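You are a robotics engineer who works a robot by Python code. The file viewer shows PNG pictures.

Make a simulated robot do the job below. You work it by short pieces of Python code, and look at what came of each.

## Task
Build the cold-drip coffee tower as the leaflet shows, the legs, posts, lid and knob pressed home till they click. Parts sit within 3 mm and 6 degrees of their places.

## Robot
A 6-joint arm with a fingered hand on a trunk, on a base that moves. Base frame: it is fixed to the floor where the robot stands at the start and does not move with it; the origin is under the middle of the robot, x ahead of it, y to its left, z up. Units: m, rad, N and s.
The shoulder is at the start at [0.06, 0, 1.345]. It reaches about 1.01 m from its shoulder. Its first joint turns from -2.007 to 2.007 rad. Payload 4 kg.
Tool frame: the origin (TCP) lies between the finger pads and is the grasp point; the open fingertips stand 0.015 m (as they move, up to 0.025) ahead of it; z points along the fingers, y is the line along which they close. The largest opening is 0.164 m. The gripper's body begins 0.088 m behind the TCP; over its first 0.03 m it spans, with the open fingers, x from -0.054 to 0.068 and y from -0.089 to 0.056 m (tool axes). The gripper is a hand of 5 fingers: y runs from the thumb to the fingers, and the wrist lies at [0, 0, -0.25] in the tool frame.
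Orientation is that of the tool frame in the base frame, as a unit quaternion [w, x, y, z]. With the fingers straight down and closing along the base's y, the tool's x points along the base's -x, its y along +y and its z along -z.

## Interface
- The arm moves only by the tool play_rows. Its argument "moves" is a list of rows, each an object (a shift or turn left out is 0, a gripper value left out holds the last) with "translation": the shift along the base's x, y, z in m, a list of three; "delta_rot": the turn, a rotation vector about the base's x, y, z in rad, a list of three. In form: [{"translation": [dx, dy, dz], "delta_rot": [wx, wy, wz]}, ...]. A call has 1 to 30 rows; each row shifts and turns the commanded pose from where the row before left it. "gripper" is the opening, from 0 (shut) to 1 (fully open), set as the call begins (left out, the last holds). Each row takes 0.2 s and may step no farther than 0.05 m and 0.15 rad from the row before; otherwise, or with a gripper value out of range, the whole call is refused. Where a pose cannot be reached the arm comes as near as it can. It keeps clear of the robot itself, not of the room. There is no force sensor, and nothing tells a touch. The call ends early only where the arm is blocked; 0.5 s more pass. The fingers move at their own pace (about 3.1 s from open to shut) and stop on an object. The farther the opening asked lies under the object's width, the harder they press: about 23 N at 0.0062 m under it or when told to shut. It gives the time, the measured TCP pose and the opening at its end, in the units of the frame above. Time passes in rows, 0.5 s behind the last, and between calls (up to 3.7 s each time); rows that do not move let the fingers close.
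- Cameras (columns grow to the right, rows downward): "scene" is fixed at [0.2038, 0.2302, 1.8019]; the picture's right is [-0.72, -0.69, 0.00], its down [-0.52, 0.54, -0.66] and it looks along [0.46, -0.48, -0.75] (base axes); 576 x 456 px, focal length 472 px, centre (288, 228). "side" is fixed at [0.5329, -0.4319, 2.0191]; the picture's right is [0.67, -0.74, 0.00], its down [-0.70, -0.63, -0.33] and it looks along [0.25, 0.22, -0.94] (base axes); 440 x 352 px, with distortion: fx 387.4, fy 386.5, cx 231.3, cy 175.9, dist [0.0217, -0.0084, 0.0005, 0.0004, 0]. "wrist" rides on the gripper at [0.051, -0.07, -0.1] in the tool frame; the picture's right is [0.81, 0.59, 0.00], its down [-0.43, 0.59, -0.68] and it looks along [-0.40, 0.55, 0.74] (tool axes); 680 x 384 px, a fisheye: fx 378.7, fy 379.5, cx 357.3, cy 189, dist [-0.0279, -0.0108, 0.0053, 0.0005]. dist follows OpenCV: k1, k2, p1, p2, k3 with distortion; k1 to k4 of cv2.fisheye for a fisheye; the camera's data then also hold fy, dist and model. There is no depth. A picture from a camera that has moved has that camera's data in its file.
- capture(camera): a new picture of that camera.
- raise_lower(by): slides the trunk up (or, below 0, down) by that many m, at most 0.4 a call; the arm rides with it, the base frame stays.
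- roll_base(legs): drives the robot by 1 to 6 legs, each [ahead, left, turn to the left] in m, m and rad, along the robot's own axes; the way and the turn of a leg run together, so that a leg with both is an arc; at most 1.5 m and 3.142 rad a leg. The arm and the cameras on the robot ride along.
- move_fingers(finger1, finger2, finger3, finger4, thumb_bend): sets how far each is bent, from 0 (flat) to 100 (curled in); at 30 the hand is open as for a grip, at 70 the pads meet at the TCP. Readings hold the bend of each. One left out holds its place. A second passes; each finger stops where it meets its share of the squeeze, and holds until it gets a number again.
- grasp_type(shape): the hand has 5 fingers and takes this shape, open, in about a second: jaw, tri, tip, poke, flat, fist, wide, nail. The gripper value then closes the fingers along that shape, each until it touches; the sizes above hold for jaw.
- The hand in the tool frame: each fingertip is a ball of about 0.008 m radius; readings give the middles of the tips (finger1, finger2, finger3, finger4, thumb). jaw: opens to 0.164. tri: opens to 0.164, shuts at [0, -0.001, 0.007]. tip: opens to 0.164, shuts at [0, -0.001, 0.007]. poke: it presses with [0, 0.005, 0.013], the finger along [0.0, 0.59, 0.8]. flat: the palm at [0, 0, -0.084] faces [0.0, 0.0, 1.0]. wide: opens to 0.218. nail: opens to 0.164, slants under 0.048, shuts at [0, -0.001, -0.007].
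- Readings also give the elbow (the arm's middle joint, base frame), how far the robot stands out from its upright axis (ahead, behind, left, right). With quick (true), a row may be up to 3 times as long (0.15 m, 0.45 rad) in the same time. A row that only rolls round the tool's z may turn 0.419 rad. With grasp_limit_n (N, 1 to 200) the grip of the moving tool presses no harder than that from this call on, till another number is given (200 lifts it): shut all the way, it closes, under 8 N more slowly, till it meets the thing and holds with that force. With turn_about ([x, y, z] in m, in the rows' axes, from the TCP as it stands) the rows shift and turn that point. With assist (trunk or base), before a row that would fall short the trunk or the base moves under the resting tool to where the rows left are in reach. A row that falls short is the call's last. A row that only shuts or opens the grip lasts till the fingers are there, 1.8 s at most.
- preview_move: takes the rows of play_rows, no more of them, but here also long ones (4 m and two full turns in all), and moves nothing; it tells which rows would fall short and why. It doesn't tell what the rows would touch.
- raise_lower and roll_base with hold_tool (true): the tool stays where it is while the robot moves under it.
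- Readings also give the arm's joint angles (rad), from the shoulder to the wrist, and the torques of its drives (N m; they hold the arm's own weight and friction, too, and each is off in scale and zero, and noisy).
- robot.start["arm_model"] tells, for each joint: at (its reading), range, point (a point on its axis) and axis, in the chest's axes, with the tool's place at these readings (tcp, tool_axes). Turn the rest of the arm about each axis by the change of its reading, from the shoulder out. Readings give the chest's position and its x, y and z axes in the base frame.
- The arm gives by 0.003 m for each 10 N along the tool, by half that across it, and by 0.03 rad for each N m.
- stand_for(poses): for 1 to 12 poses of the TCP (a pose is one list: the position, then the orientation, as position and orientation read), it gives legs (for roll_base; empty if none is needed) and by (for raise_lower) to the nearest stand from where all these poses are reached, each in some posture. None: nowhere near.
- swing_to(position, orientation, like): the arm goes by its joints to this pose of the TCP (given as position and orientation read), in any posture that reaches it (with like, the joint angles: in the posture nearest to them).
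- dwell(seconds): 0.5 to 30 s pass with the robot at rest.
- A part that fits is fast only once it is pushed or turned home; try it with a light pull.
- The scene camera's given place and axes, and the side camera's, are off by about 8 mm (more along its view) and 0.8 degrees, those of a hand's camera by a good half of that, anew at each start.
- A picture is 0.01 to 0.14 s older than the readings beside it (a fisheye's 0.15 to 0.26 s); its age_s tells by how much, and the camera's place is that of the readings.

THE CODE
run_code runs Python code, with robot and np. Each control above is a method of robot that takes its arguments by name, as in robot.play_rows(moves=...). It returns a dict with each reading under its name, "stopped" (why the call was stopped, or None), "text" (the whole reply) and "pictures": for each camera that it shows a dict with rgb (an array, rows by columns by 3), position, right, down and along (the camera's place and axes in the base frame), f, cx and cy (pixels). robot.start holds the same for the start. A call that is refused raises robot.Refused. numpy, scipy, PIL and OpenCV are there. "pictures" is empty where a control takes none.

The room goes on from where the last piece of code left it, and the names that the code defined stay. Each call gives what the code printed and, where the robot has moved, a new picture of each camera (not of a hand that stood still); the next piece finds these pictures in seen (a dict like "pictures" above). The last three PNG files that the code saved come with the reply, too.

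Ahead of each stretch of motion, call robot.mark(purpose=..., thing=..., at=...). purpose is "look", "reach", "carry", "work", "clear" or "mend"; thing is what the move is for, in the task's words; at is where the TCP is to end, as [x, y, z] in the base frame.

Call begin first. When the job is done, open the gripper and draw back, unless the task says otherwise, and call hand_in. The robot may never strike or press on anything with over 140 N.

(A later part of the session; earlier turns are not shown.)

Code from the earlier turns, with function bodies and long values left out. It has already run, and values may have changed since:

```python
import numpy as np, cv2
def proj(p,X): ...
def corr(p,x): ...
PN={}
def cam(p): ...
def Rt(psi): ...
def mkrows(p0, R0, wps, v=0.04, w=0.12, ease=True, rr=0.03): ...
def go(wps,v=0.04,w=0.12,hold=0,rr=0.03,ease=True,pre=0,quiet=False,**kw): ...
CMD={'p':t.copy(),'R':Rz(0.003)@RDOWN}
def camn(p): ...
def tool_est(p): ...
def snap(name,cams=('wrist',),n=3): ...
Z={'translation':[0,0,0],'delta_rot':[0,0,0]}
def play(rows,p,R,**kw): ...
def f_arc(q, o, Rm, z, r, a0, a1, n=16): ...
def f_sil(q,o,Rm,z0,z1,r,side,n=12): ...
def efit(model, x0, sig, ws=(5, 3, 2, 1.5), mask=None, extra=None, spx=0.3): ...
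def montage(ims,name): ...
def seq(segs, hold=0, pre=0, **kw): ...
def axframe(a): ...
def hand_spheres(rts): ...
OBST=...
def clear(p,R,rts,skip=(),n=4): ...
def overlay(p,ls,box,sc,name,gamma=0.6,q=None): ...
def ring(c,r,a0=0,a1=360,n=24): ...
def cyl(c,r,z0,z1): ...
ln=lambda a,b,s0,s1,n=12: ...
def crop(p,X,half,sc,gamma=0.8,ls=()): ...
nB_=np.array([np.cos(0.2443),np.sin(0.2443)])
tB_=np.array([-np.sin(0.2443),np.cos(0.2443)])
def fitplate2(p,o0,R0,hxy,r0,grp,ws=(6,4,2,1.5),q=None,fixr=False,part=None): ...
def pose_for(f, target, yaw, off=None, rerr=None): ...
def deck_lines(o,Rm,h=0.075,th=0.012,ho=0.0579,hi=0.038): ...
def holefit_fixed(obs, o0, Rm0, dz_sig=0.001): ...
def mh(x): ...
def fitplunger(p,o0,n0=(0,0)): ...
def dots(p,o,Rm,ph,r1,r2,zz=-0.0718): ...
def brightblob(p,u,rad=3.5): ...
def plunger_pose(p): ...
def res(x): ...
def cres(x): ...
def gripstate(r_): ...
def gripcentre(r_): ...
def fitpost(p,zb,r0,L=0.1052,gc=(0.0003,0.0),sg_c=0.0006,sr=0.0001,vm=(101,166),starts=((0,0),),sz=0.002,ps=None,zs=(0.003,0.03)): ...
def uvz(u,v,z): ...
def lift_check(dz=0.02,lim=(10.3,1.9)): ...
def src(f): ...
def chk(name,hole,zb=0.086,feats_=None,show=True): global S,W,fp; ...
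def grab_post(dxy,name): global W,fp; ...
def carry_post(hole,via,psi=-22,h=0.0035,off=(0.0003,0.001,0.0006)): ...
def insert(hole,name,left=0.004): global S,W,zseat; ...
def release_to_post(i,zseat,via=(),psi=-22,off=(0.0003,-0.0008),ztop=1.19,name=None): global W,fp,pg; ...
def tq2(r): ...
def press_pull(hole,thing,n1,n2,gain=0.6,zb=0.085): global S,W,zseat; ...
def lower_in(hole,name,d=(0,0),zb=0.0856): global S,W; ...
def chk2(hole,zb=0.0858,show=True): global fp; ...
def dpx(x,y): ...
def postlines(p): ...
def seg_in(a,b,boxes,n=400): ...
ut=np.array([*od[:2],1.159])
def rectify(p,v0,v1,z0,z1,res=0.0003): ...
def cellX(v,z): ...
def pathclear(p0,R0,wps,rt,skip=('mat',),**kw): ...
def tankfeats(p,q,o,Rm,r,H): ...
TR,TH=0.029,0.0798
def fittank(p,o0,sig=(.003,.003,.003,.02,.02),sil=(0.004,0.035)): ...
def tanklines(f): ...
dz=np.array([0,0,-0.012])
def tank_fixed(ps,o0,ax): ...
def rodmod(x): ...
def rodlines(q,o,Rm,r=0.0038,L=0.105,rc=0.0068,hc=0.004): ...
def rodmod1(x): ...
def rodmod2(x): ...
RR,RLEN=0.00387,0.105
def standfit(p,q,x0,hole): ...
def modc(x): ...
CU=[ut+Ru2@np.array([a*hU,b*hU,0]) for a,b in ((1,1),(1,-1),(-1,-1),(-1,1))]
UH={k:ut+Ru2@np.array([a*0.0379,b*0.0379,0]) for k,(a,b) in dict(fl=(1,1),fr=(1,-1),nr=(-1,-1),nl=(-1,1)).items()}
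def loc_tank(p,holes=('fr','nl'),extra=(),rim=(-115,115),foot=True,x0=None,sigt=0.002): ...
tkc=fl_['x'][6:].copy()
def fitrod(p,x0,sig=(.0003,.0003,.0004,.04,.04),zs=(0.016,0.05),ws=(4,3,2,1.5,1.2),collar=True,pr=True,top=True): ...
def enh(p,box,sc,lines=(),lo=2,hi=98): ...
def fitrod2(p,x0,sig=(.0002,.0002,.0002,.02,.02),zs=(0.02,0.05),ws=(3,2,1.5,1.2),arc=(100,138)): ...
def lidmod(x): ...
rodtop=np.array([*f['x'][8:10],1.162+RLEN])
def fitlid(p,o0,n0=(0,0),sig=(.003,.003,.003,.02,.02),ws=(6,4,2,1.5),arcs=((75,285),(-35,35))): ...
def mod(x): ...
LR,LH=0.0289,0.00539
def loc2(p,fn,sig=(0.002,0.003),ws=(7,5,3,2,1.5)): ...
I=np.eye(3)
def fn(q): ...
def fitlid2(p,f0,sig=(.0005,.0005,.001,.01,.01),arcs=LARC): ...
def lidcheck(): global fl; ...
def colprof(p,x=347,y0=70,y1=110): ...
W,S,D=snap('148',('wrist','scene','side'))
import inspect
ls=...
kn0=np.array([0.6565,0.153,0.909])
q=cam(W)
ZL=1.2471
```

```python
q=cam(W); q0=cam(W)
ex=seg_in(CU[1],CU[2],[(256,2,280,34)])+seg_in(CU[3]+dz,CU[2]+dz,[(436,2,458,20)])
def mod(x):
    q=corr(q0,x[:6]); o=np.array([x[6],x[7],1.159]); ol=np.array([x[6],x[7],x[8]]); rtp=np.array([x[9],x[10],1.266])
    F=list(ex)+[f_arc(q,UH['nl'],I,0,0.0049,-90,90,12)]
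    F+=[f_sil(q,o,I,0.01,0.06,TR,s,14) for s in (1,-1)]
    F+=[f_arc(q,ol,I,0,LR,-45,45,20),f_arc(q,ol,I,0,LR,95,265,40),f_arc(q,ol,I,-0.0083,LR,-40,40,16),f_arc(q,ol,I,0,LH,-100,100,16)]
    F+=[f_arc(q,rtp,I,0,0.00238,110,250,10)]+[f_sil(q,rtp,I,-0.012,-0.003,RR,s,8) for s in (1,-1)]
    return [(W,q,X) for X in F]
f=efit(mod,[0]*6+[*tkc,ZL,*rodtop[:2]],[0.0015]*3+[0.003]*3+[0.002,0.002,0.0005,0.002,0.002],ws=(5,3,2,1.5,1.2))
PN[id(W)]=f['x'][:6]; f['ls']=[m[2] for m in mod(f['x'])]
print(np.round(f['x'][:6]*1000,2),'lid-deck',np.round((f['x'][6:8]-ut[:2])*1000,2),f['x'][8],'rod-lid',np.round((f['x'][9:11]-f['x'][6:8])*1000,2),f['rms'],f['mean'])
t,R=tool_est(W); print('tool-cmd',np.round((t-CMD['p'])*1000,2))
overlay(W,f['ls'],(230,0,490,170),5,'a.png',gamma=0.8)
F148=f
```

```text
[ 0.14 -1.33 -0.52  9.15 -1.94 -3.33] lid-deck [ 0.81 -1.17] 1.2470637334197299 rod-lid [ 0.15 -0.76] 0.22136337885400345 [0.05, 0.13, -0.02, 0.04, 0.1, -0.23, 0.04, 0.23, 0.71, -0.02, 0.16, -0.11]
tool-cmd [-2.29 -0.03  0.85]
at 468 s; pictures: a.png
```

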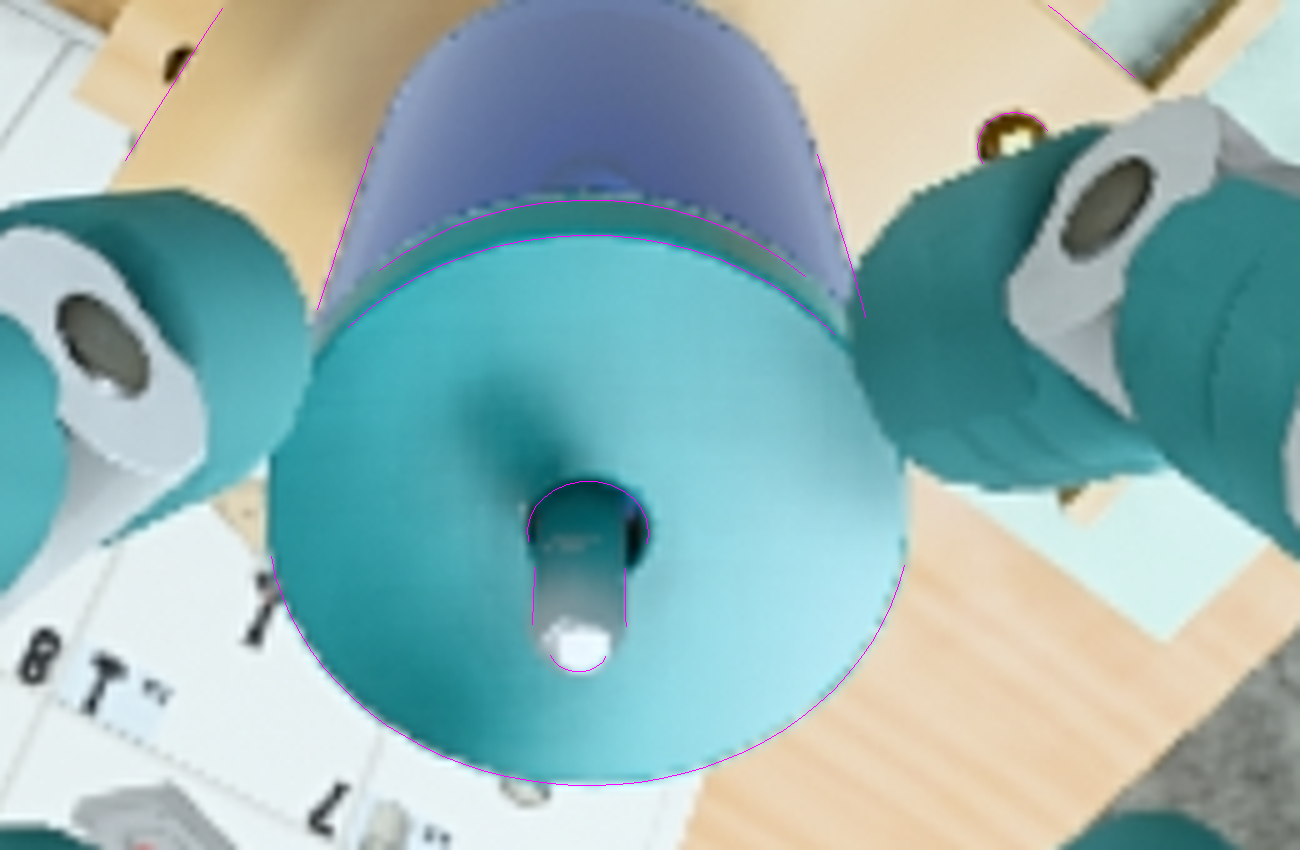

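```python
lidc=np.array([*F148['x'][6:8],ZL]); rodtop=np.array([*F148['x'][9:11],1.266])
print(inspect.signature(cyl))
# knob from scene pictures
q=cam(S)
def modk(x):
    o=np.array([x[0],x[1],0.891]); return [(S,q,X) for X in [f_arc(q,o,I,x[2],x[3],90,270,16),f_arc(q,o,I,0,x[3],-80,80,16)]]
fk=efit(modk,[0.655,0.1545,0.017,0.0115],[0.003,0.003,0.002,0.001],ws=(3,2,1.5)); print(fk['x'],fk['rms'])
montage([crop(S,kn0,20,14,ls=[m[2] for m in modk(fk['x'])])],'a.png')
Rk=Rt(-4)
wps=[([0.84,-0.018,1.305],Rk),([0.70,0.11,1.27],Rk),([0.6565,0.153,1.06],Rk),([0.6565,0.153,0.948],Rk)]
print(pathclear(CMD['p'],CMD['R'],wps,0.035,v=0.04,rr=0.06))
print(clear(np.array([0.6565,0.153,0.908]),Rk,[0.028]*5,skip=('mat',)))
rows,pe,Re=mkrows(CMD['p'],CMD['R'],wps,v=0.04,rr=0.06); print(len(rows))
print(robot.preview_move(moves=rows)['text'])
```

```text
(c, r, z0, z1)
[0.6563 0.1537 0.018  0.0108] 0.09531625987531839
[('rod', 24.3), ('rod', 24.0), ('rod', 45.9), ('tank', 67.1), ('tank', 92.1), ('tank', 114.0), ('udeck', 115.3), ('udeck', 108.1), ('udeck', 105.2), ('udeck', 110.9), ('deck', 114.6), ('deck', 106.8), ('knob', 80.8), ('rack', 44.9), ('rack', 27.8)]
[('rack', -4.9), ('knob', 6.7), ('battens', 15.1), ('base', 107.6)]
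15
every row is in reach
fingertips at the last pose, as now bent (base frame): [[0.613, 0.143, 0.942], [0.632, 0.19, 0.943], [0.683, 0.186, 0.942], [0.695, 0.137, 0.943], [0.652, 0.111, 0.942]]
at 468 s; pictures: scene, wrist, side, a.png
```

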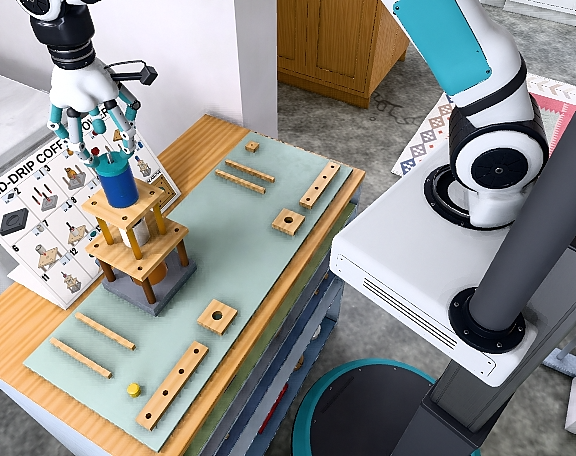

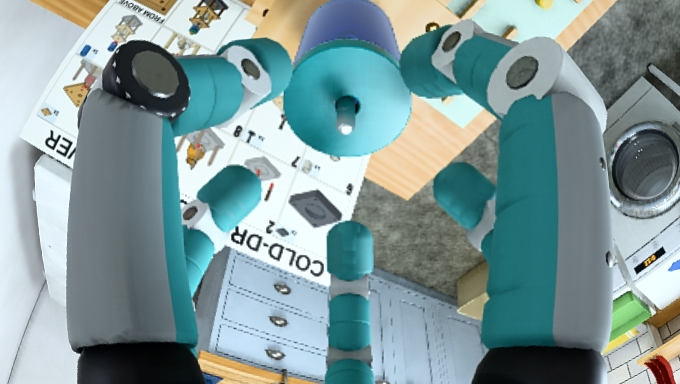

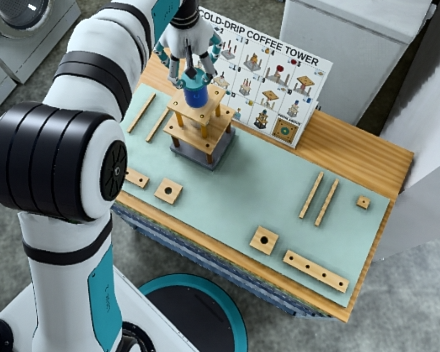

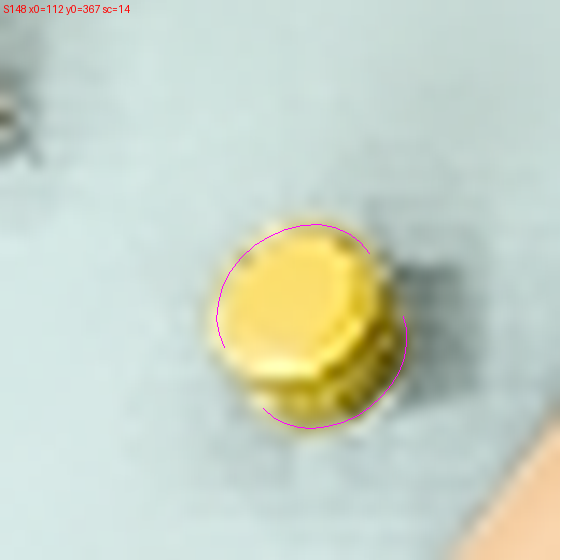

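```python
for psi in (-50,-40,-30,-20,-4,20,32,44):
    print(psi,[clear(np.array([0.6563,0.1537,0.908]),Rt(psi),[rt]*5,skip=('mat','knob'),n=2) for rt in (0.022,0.025)])
# rack extents from its distance function
uu=np.arange(0.55,0.75,0.001); k_u=np.dot([0.6563,0.1537],nB_[:2]); k_v=np.dot([0.6563,0.1537],tB_[:2]); print(k_u,k_v)
def P(u,v,z): return np.array([*(u*np.array(nB_[:2])+v*np.array(tB_[:2])),z])
d=OBST['rack'](np.array([P(u,k_v,0.9) for u in uu])); ins=uu[d<=1e-6]; print('u',ins.min(),ins.max())
zz=np.arange(0.88,1.0,0.001); d=OBST['rack'](np.array([P(ins.mean(),k_v,z) for z in zz])); zt=zz[d<=1e-6].max(); print('ztop',zt)
vv=np.arange(-0.3,0.3,0.001); d=OBST['rack'](np.array([P(ins.mean(),v,0.9) for v in vv])); iv=vv[d<=1e-6]; print('v',iv.min(),iv.max())
C=[P(ins.min(),iv.min(),zt),P(ins.max(),iv.min(),zt),P(ins.max(),iv.max(),zt),P(ins.min(),iv.max(),zt)]
ls=[np.linspace(C[i],C[(i+1)%4],5) for i in range(4)]
montage([crop(S,P(ins.mean(),k_v-0.03,0.9),70,6,ls=ls)],'a.png')
print(hand_spheres([0.025]*5)[:12])
```

```text
-50 [[('rack', 0.6), ('battens', 6.1)], [('rack', -0.8), ('battens', 3.8)]]
-40 [[('rack', 2.6), ('battens', 5.6)], [('rack', 1.2), ('battens', 3.4)]]
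-30 [[('rack', 0.6), ('battens', 6.3)], [('rack', -0.8), ('battens', 4.1)]]
-20 [[('rack', -0.6), ('battens', 9.6)], [('rack', -2.5), ('battens', 8.1)]]
-4 [[('rack', -1.2), ('battens', 15.9)], [('rack', -3.4), ('battens', 15.1)]]
20 [[('rack', 0.3), ('battens', 6.4)], [('rack', -1.1), ('battens', 4.1)]]
32 [[('rack', 2.6), ('battens', 5.6)], [('rack', 1.2), ('battens', 3.4)]]
44 [[('rack', 0.3), ('battens', 6.7)], [('rack', -1.1), ('battens', 4.6)]]
0.6739889240997538 -0.00960781925602126
u 0.5970000000000001 0.6360000000000001
ztop 0.904
v -0.15599999999999986 0.03900000000000031
[[ 0.0238 -0.0077  0.0065  0.0093]
 [ 0.0277 -0.009   0.003   0.0093]
 [ 0.0316 -0.0103 -0.0006  0.0093]
 [ 0.0356 -0.0116 -0.0041  0.0093]
 [ 0.0395 -0.0128 -0.0077  0.0093]
 [ 0.0395 -0.0128 -0.0077  0.01  ]
 [ 0.0429 -0.014  -0.0151  0.01  ]
 [ 0.0464 -0.0151 -0.0225  0.01  ]
 [ 0.0498 -0.0162 -0.0299  0.01  ]
 [ 0.0533 -0.0173 -0.0373  0.01  ]
 [ 0.0533 -0.0173 -0.0373  0.0115]
 [ 0.0506 -0.0165 -0.05    0.0115]]
at 468 s; pictures: a.png
```

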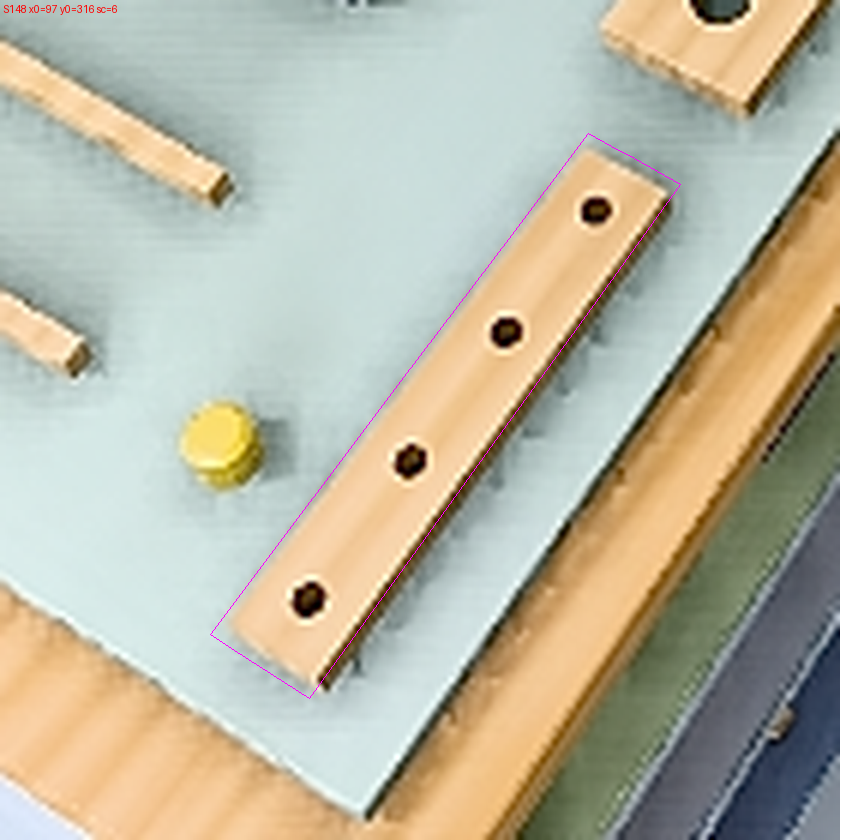

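```python
Rk=Rt(-40); kxy=np.array([0.6563,0.1537])
OBST['lid']=cyl(lidc[:2],0.029,1.2388,1.2475)
wps=[([0.84,-0.018,1.305],Rt(-7)),([0.70,0.11,1.27],Rt(-22)),([*(kxy+[0.001,0]),1.06],Rk),([*(kxy+[0.001,0]),0.938],Rk)]
print(pathclear(CMD['p'],CMD['R'],wps,0.03,v=0.04,rr=0.06))
rows,pe,Re=mkrows(CMD['p'],CMD['R'],wps,v=0.04,rr=0.06)
pv=robot.preview_move(moves=rows)['text']; print(pv)
if 'every row is in reach' in pv:
    robot.mark(purpose='reach',thing='knob',at=[*kxy,0.908])
    r=go(wps,v=0.04,rr=0.06,hold=2,gripper=0.15)
    W,S,D=snap('149',('wrist','scene','side'))
```

```text
[('rod', 21.9), ('rod', 25.5), ('lid', 42.6), ('lid', 63.0), ('lid', 90.9), ('lid', 109.2), ('udeck', 110.5), ('udeck', 102.6), ('udeck', 97.9), ('udeck', 106.0), ('deck', 108.2), ('deck', 96.4), ('knob', 70.6), ('knob', 33.6), ('knob', 18.5)]
every row is in reach
fingertips at the last pose, as now bent (base frame): [[0.616, 0.17, 0.932], [0.659, 0.197, 0.933], [0.698, 0.164, 0.932], [0.679, 0.117, 0.933], [0.629, 0.122, 0.932]]
t 471.5 cmd [0.6573 0.1537 0.938 ] read-cmd [-3.7 -2.6  1.3] rot [-0.5  4.4 -2.3] gap 0.0324
   bend [62.0, 62.0, 62.0, 62.0, 62.0] tq [-0.92, -26.59, -0.35, -6.56, -0.01, -0.01, -0.09] q [-1.0, 1.148, 0.0, 1.417, 0.01, 0.574, 0.12] chest [0.2767, -0.3453, 1.3993]
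   snap 149 cam-cmd [-3.4 -3.4  2.9] rot [-0.5  4.6 -1.6]
at 472 s; pictures: scene, wrist, side
```

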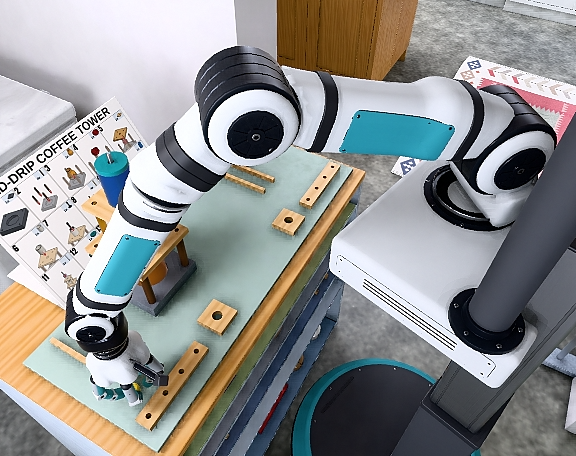

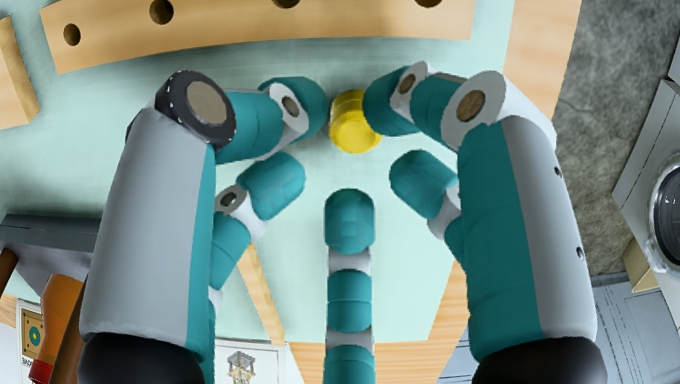

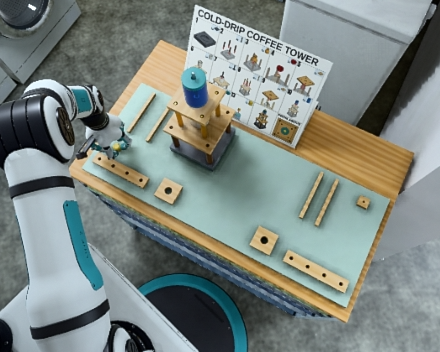

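```python
q=cam(W); o=np.array([*kxy,0.891])
ls=[ring(o,0.0108),ring(o+[0,0,0.018],0.0108)]
montage([overlay(W,ls,(315,75,400,165),8,None,gamma=0.9),overlay(W,[],(315,75,400,165),8,None,gamma=1.2)],'a.png')
t,R=tool_est(W); print(t, t-CMD['p'])
print(np.round(np.array(r['fingertips'])*1000,1))
# leaflet pictures of the knob
overlay(W,[],(0,280,300,384),4,'b.png',gamma=0.9)
```

```text
[0.6538 0.1507 0.9401] [-0.0035 -0.003   0.0021]
[[ 23.   -8.3   7. ]
 [ 14.1  20.5   7.2]
 [-13.9  19.6   6.4]
 [-23.1  -7.4   6.8]
 [ -0.4 -25.    6.7]]
at 472 s; pictures: a.png, b.png
```

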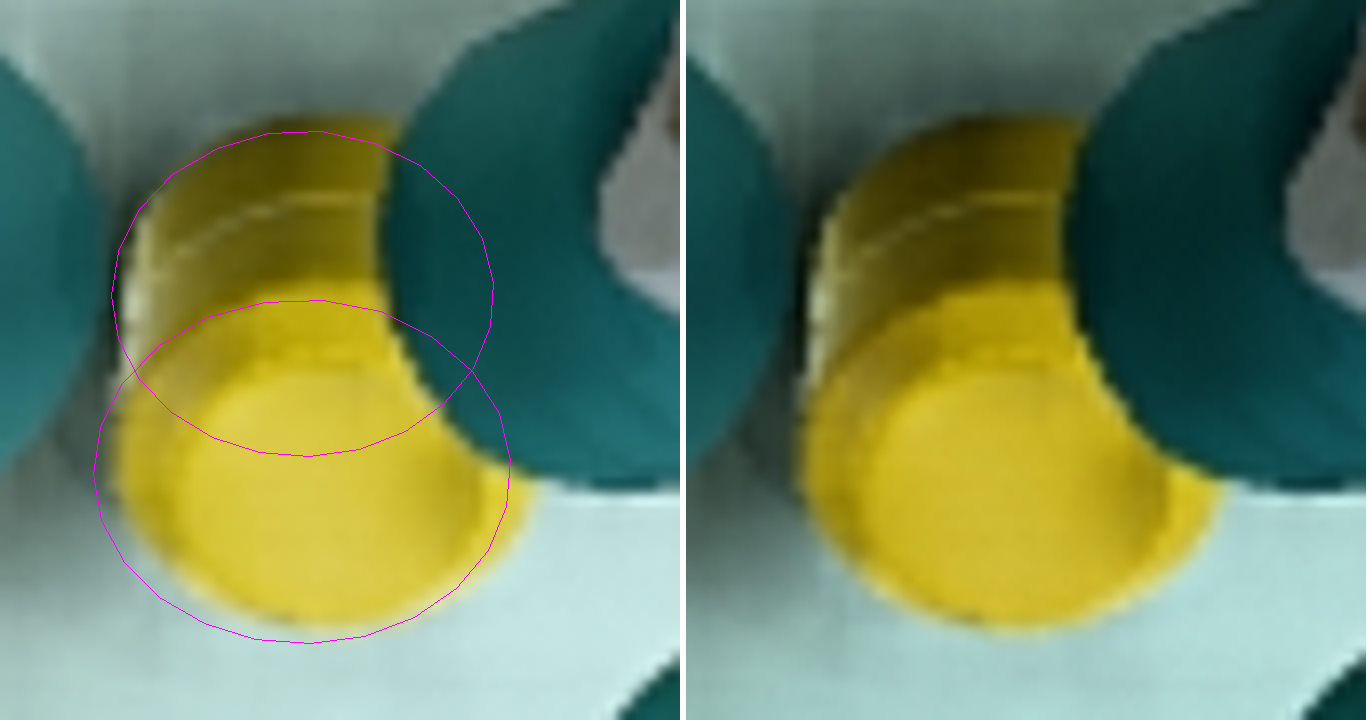

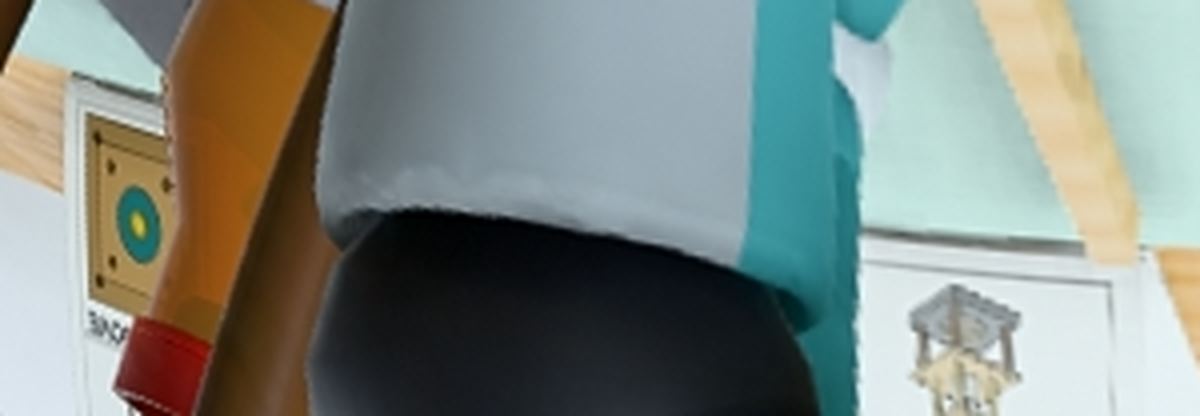

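```python
q=cam(W)
def modk(x):
    o=np.array([x[0],x[1],0.891]); 
    return [(W,q,X) for X in [f_arc(q,o,I,0,x[3],-15,60,12),f_arc(q,o,I,x[2],x[3],-15,60,12),f_arc(q,o,I,x[2],x[3],85,130,10),f_arc(q,o,I,x[2],x[3],-130,-100,8),f_arc(q,o,I,x[4],x[5],160,200,8),f_arc(q,o,I,x[4],x[5],10,100,12)]]
# which side is positive
print(proj(q,f_arc(q,np.array([*kxy,0.891]),I,0,0.011,0,60,2)))
fk=efit(modk,[0.6550,0.1548,0.018,0.011,0.021,0.008],[0.003,0.003,0.002,0.001,0.002,0.001],ws=(3,2,1.5)); print(fk['x'],fk['rms'],fk['mean'])
o=np.array([*fk['x'][:2],0.891])
montage([overlay(W,[m[2] for m in modk(fk['x'])]+[f_arc(q,o,I,0.009,fk['x'][3],-15,60,12)],(315,75,400,165),8,None,gamma=0.9)],'a.png')
```

```text
[[352.406   90.4943]
 [330.9142 101.419 ]]
[0.6548 0.1547 0.0184 0.0107 0.0219 0.008 ] 0.21828546635769863 [0.02, -0.03, 0.1, -0.01, 0.06, -0.51]
at 472 s; pictures: a.png
```

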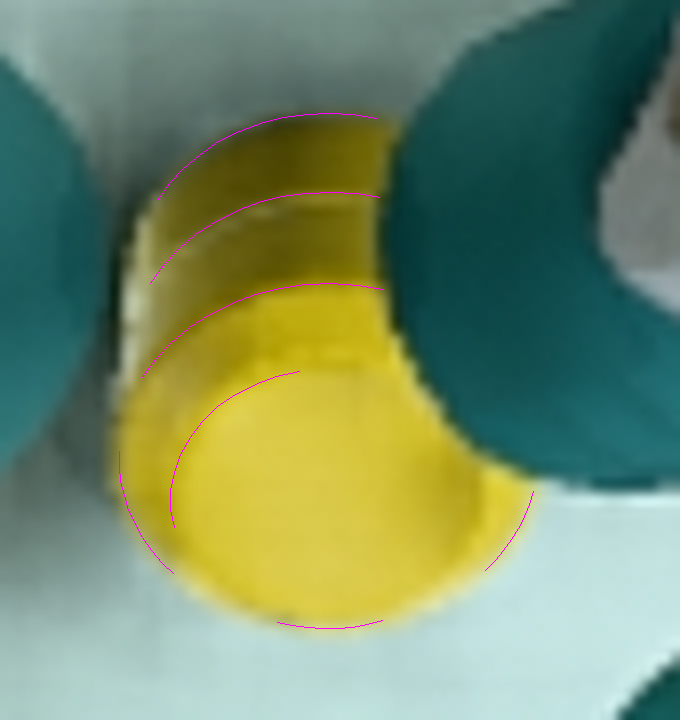

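```python
KR,KH,KT,KTR=0.0107,0.0184,0.0219,0.008
kxy=fk['x'][:2].copy(); t,R=tool_est(W)
cxy=CMD['p'][:2]+(kxy-t[:2])
robot.mark(purpose='reach',thing='knob',at=[*cxy,0.907])
r=go([([*cxy,0.926],Rk),([*cxy,0.907],Rk)],v=0.01,rr=0.004,hold=2)
W,S,D=snap('150',('wrist','scene','side'))
q=cam(W); t,R=tool_est(W); print(t,t-CMD['p'],t[:2]-kxy)
o=np.array([*kxy,0.891])
montage([overlay(W,[ring(o,KR),ring(o+[0,0,KH],KR),ring(o+[0,0,KT],KTR)],(280,70,420,230),7,None,gamma=0.9)],'a.png')
```

```text
t 473.0 cmd [0.6584 0.1577 0.907 ] read-cmd [-1.8 -0.3  0.6] rot [1.4 3.8 0.2] gap 0.0324
   bend [62.0, 62.0, 62.0, 62.0, 62.0] tq [-0.67, -26.64, -0.25, -6.05, 0.05, 0.05, -0.09] q [-1.002, 1.234, 0.0, 1.34, 0.009, 0.567, 0.122] chest [0.2767, -0.3452, 1.3993]
   snap 150 cam-cmd [-3.5 -1.2  2.6] rot [ 0.8  3.2 -1.8]
[0.6557 0.157  0.9086] [-0.0027 -0.0008  0.0016] [0.0009 0.0023]
at 473 s; pictures: scene, wrist, side, a.png
```

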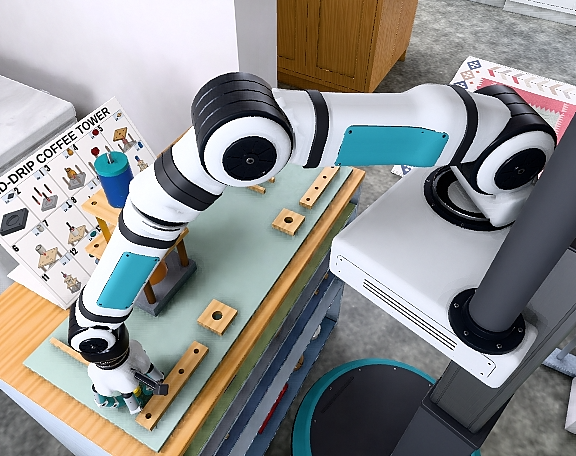

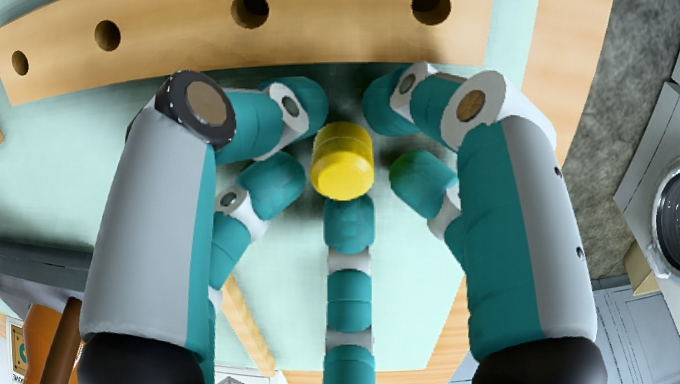

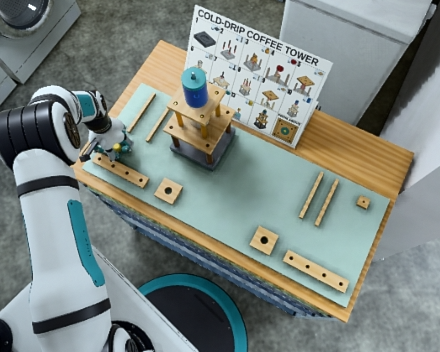

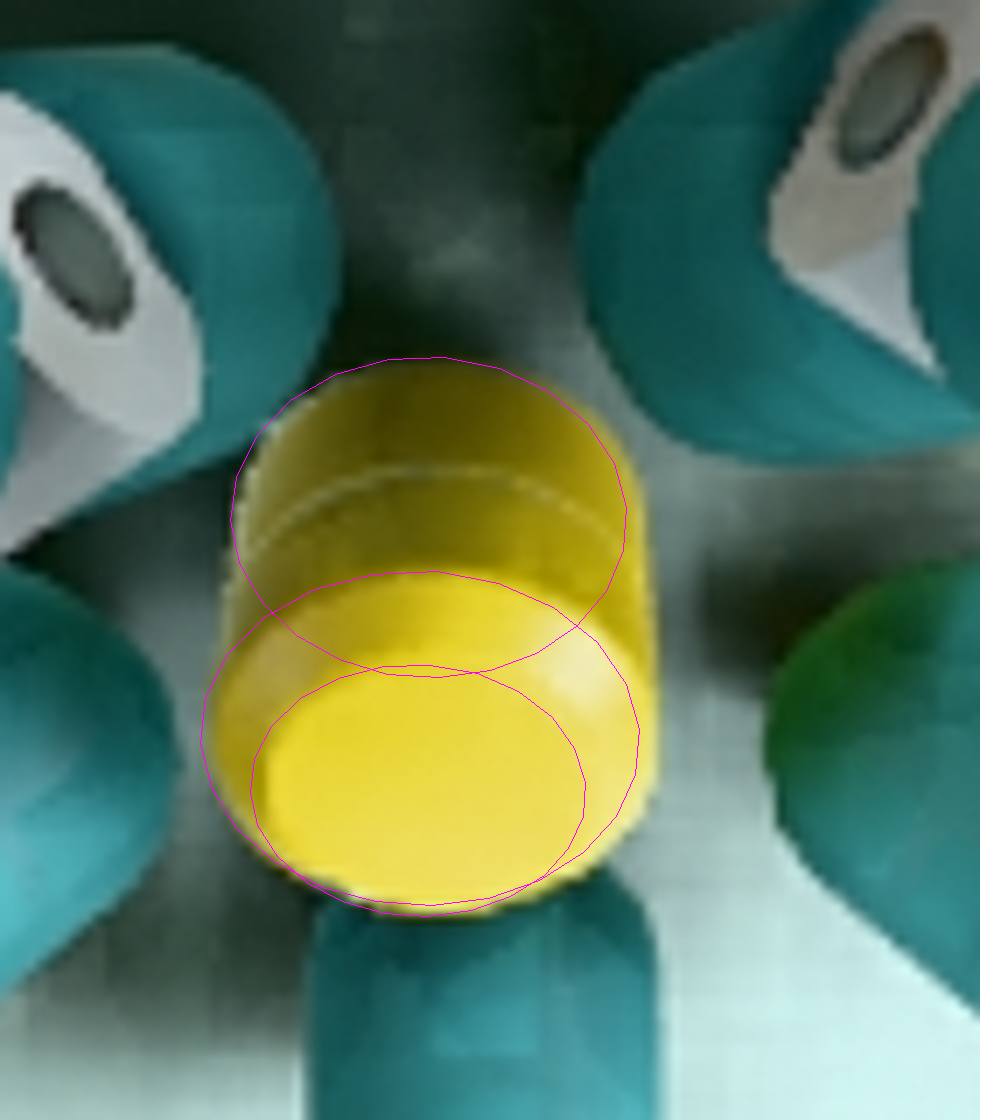

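```python
q=cam(W)
def modk(x):
    o=np.array([x[0],x[1],x[6]]); 
    return [(W,q,X) for X in [f_arc(q,o,I,0,x[3],-70,20,16),f_arc(q,o,I,x[2],x[3],-50,50,16),f_arc(q,o,I,x[2],x[3],85,130,10),f_arc(q,o,I,x[2],x[3],-130,-90,8),f_arc(q,o,I,x[4],x[5],160,200,8),f_arc(q,o,I,x[4],x[5],10,100,12),f_sil(q,o,I,0.002,0.016,x[3],1,8),f_sil(q,o,I,0.002,0.016,x[3],-1,8)]]
fk=efit(modk,[*kxy,KH,0.011,KT,KTR,0.891],[0.002,0.002,0.001,0.0005,0.001,0.0005,0.0005],ws=(3,2,1.5)); print(fk['x'],fk['rms'],fk['mean'])
t,R=tool_est(W); print('knob in tool',np.round(R.T@(np.array([*fk['x'][:2],fk['x'][6]])-t)*1000,2),'world off',np.round((fk['x'][:2]-t[:2])*1000,2),'gripcentre',gripcentre(r))
montage([overlay(W,[m[2] for m in modk(fk['x'])],(280,70,420,230),7,None,gamma=0.9)],'a.png')
```

```text
[0.6552 0.1555 0.0181 0.011  0.021  0.0081 0.891 ] 0.17156870375982178 [-0.08, -0.2, 0.03, -0.07, 0.1, -0.03, 0.33, -0.04]
knob in tool [-0.6  -1.4  17.64] world off [-0.5  -1.44] gripcentre [ 0.0003 -0.0002]
at 473 s; pictures: a.png
```

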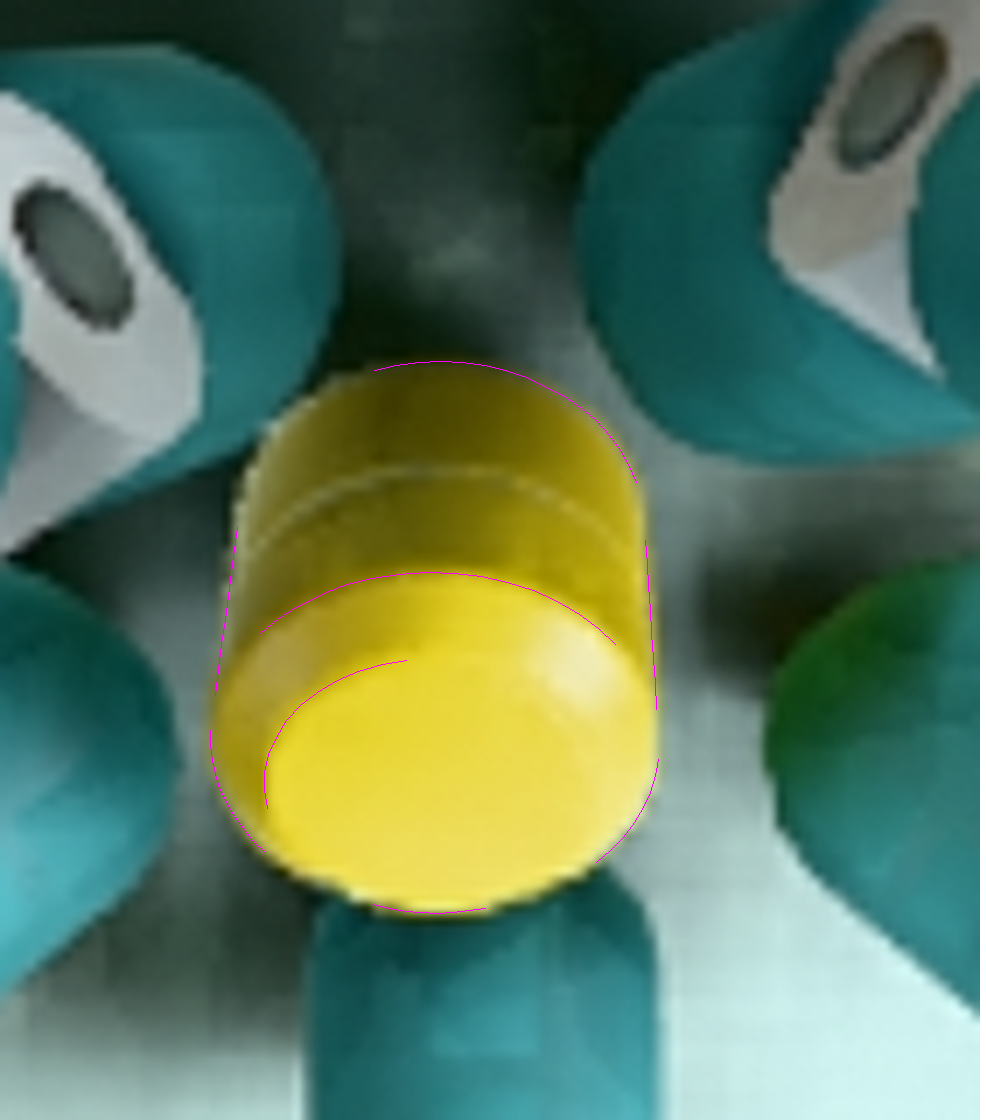

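```python
KR,KH,KT,KTR=0.0110,0.0181,0.0210,0.0081
kxy=fk['x'][:2].copy()
pg=CMD['p']+[-0.0005,-0.0015,0]
robot.mark(purpose='reach',thing='knob',at=list(pg))
r=go([(pg,Rk)],v=0.003)
r=play([Z]*4,CMD['p'],CMD['R'],gripper=0,grasp_limit_n=8)
print(gripstate(r),gripcentre(r))
W,S,D=snap('151',('wrist','scene','side'))
t,R=tool_est(W); print(t,t-CMD['p'],t[:2]-kxy)
o=np.array([*kxy,0.891])
montage([overlay(W,[ring(o,KR),ring(o+[0,0,KH],KR),ring(o+[0,0,KT],KTR)],(280,70,420,230),5,None,gamma=0.9),overlay(W,[],(280,70,420,230),5,None,gamma=0.9)],'a.png')
```

```text
t 473.5 cmd [0.6579 0.1562 0.907 ] read-cmd [-3.3  0.7  1.7] rot [1.4 3.8 0.2] gap 0.0323
   bend [62.0, 62.0, 62.0, 62.0, 62.0] tq [-0.8, -26.17, -0.32, -6.65, 0.06, 0.06, -0.09] q [-1.004, 1.23, 0.0, 1.347, 0.009, 0.562, 0.124] chest [0.2767, -0.3452, 1.3993]
t 475.3 cmd [0.6579 0.1562 0.907 ] read-cmd [-3.3  0.6  1.5] rot [0.2 6.3 0.2] gap 0.0177
   bend [67.0, 66.0, 65.0, 66.0, 66.0] tq [-0.9, -26.78, -0.25, -6.76, 0.02, 0.12, -0.09] q [-1.002, 1.23, 0.0, 1.346, 0.01, 0.564, 0.122] chest [0.2768, -0.3451, 1.3993]
(array([14.4156, 15.199 , 17.9446, 16.7967, 13.9   ]), array([ 1.5067,  0.5296, -0.668 ,  0.5386,  0.    ])) [-0.0016  0.0013]
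   snap 151 cam-cmd [-4.2 -1.5  1.3] rot [ 0.3  5.  -0.6]
[0.6541 0.1558 0.9084] [-0.0038 -0.0005  0.0014] [-0.0011  0.0002]
at 475 s; pictures: scene, wrist, side, a.png
```

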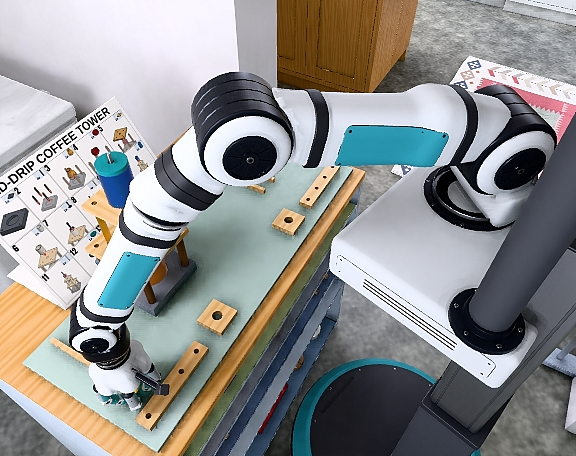

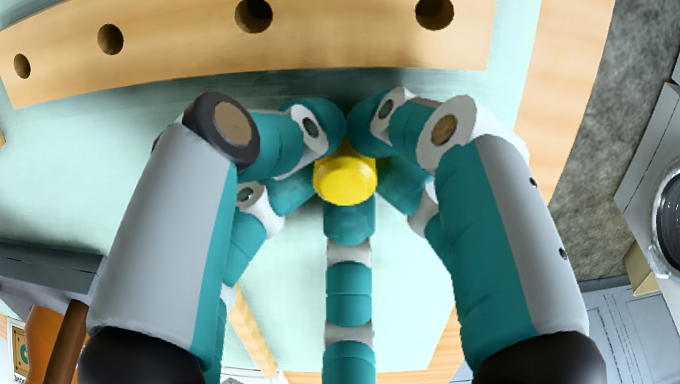

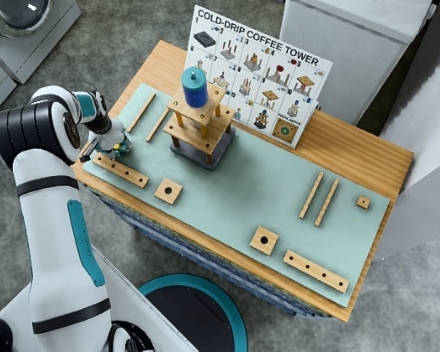

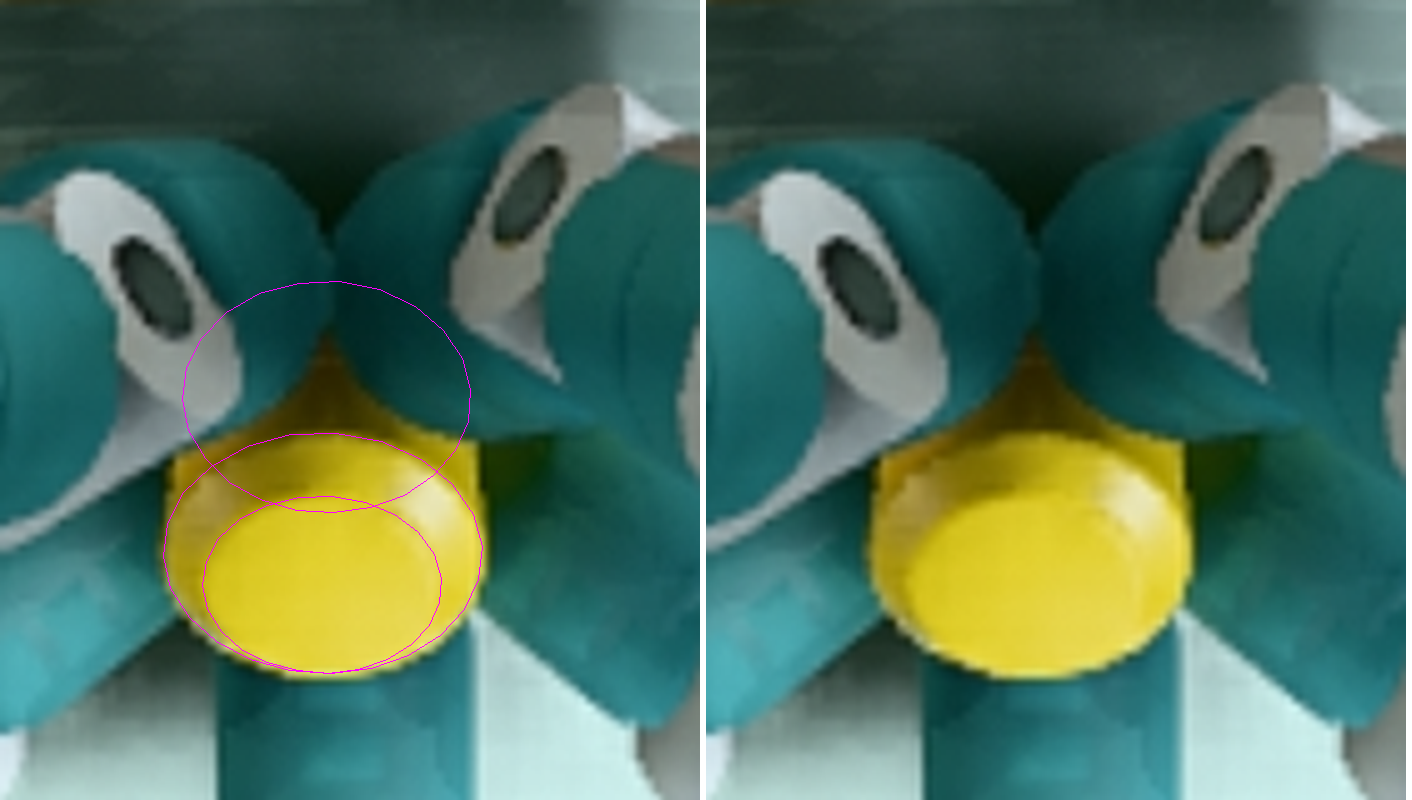

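```python
def fitknob(p,k0,sig=(.001,.001,.0004,.03,.03),ws=(4,3,2,1.5)):
    q=camn(p); t,R=tool_est(p)
    def pose(x):
        a=R@np.array([x[3],x[4],-1.]); a/=np.linalg.norm(a); g=t+R@np.array([x[0],x[1],0.0065]); return g-a*(x[2]-0.0065),axframe(a)
    def mod(x):
        o,Rm=pose(x)
        return [(p,q,X) for X in [f_arc(q,o,Rm,KH,KR,-45,45,16),f_arc(q,o,Rm,KH,KR,85,135,12),f_arc(q,o,Rm,KH,KR,-135,-85,12),f_arc(q,o,Rm,KT,KTR,165,195,6),f_arc(q,o,Rm,KT,KTR,10,100,12),f_sil(q,o,Rm,0.0125,0.0175,KR,1,6),f_sil(q,o,Rm,0.0125,0.0175,KR,-1,6)]]
    f=efit(mod,list(k0),list(sig),ws=ws); f['o'],f['Rm']=pose(f['x']); f['ax']=f['Rm'][:,2]; f['t'],f['R']=t,R; f['ls']=[m[2] for m in mod(f['x'])]
    print('knob foot',np.round(f['o'],4),'tilt',np.round(np.degrees(f['ax'][:2]),2),'x',np.round(f['x']*1000,2),'rms %.2f'%f['rms'],f['mean']); return f
fk1=fitknob(W,[-0.001,0.0005,0.0174,0,0],sig=(.001,.001,.0004,.005,.005))
R4=Rt(-4); ph=np.array([rodtop[0]+0.0018,rodtop[1]+0.0,1.292])
p0=CMD['p']
wps=[([p0[0],p0[1],1.02],Rk),([0.70,0.11,1.27],Rt(-20)),([ph[0]-0.004,ph[1]+0.004,1.335],R4),(ph,R4)]
print(pathclear(CMD['p'],CMD['R'],wps,0.016,skip=('mat','knob'),v=0.035,rr=0.04))
rows,pe,Re=mkrows(CMD['p'],CMD['R'],wps,v=0.035,rr=0.04)
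pp=p0+np.cumsum([rw['translation'] for rw in rows],0); print(np.round(pp[-8:],4))
print(robot.preview_move(moves=rows)['text'])
```

```text
knob foot [0.6549 0.1554 0.892 ] tilt [-0.72  0.37] x [-0.72  0.26 16.42 18.23 -6.44] rms 0.21 [-0.6, -0.02, 0.1, 0.11, 0.29, 0.16, -0.01]
[('rack', 19.9), ('rack', 45.9), ('battens', 77.1), ('deck', 106.4), ('deck', 110.3), ('udeck', 116.9), ('udeck', 107.8), ('udeck', 105.2), ('udeck', 112.1), ('udeck', 121.6), ('lid', 126.1), ('lid', 112.9), ('lid', 91.3), ('lid', 71.8), ('lid', 59.5), ('rod', 48.4), ('rod', 45.5), ('rod', 26.9), ('rod', 12.5)]
[[ 0.719   0.0927  1.277 ]
 [ 0.7425  0.0713  1.2883]
 [ 0.7663  0.0496  1.2986]
 [ 0.79    0.0279  1.3088]
 [ 0.8138  0.0062  1.3191]
 [ 0.838  -0.0159  1.3271]
 [ 0.8534 -0.0301  1.3071]
 [ 0.8548 -0.0315  1.292 ]]
every row is in reach
fingertips at the last pose, as now bent (base frame): [[0.839, -0.035, 1.287], [0.845, -0.018, 1.287], [0.864, -0.017, 1.287], [0.869, -0.039, 1.287], [0.852, -0.047, 1.287]]
at 475 s; pictures: scene, wrist, side
```

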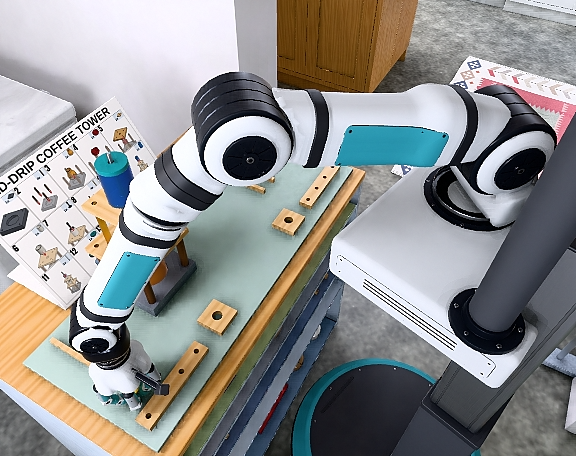

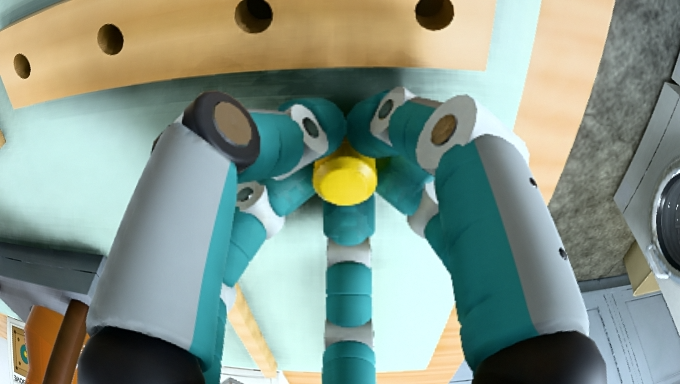

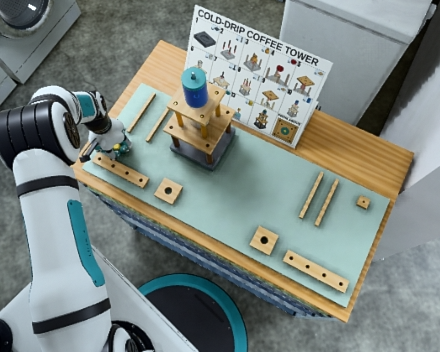

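```python
fk1=fitknob(W,[-0.001,0.0005,0.0173,0,0],sig=(.001,.001,.00005,.005,.005)); print(fk1['o'][:2]-kxy)
robot.mark(purpose='carry',thing='knob',at=[rodtop[0],rodtop[1],1.275])
ph=np.array([rodtop[0]+0.0012,rodtop[1]-0.0004,1.292])
r=seq([([([p0[0],p0[1],1.02],Rk),([0.70,0.11,1.27],Rt(-20)),([ph[0]-0.004,ph[1]+0.004,1.332],R4),([ph[0],ph[1],1.305],R4)],dict(v=0.035,rr=0.04)),([(ph,R4)],dict(v=0.008))],hold=3)
print(gripstate(r),gripcentre(r),tq2(r))
W,S,D=snap('152',('wrist','scene','side'))
fk2=fitknob(W,fk1['x'],sig=(.001,.001,.0002,.01,.01))
q=cam(W)
ls=[ring(lidc,LR,n=64)]+[ring(UH[k],0.0049) for k in UH]+[np.linspace(CU[i],CU[(i+1)%4],20) for i in range(4)]
overlay(W,ls+fk2['ls'],(230,0,490,230),5,'a.png',gamma=0.8)
montage([crop(S,rodtop,24,14)],'c.png')
```

```text
knob foot [0.656  0.1558 0.8911] tilt [-1.53 -0.37] x [ -1.25   1.    17.25  20.72 -25.61] rms 0.22 [-0.55, 0.05, 0.09, 0.05, 0.11, 0.47, -0.43]
[0.0007 0.0003]
t 480.6 cmd [ 0.8542 -0.0319  1.292 ] read-cmd [-2.  -0.3  1.4] rot [ 4.1  3.9 -2.2] gap 0.0179
   bend [67.0, 67.0, 66.0, 66.0, 66.0] tq [-0.75, -22.32, -0.33, -9.83, -0.02, -0.05, -0.06] q [-0.545, 0.557, 0.0, 1.445, 0.005, 1.138, -0.956] chest [0.2772, -0.3459, 1.4002]
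(array([13.8842, 15.199 , 18.0923, 16.7967, 13.9   ]), array([-0.3268,  0.5296,  1.3553,  0.5386,  0.    ])) [-0.0018  0.0014] -22.32
   snap 152 cam-cmd [-3.3 -0.4  2. ] rot [ 3.8  3.4 -1.7]
knob foot [ 0.8529 -0.0311  1.2773] tilt [-0.63 -3.68] x [ -1.21   0.61  16.41  10.19 -61.25] rms 0.21 [0.22, -0.14, 0.04, 0.41, -0.12, 0.36, 0.08]
at 481 s; pictures: scene, wrist, side, a.png, c.png
```

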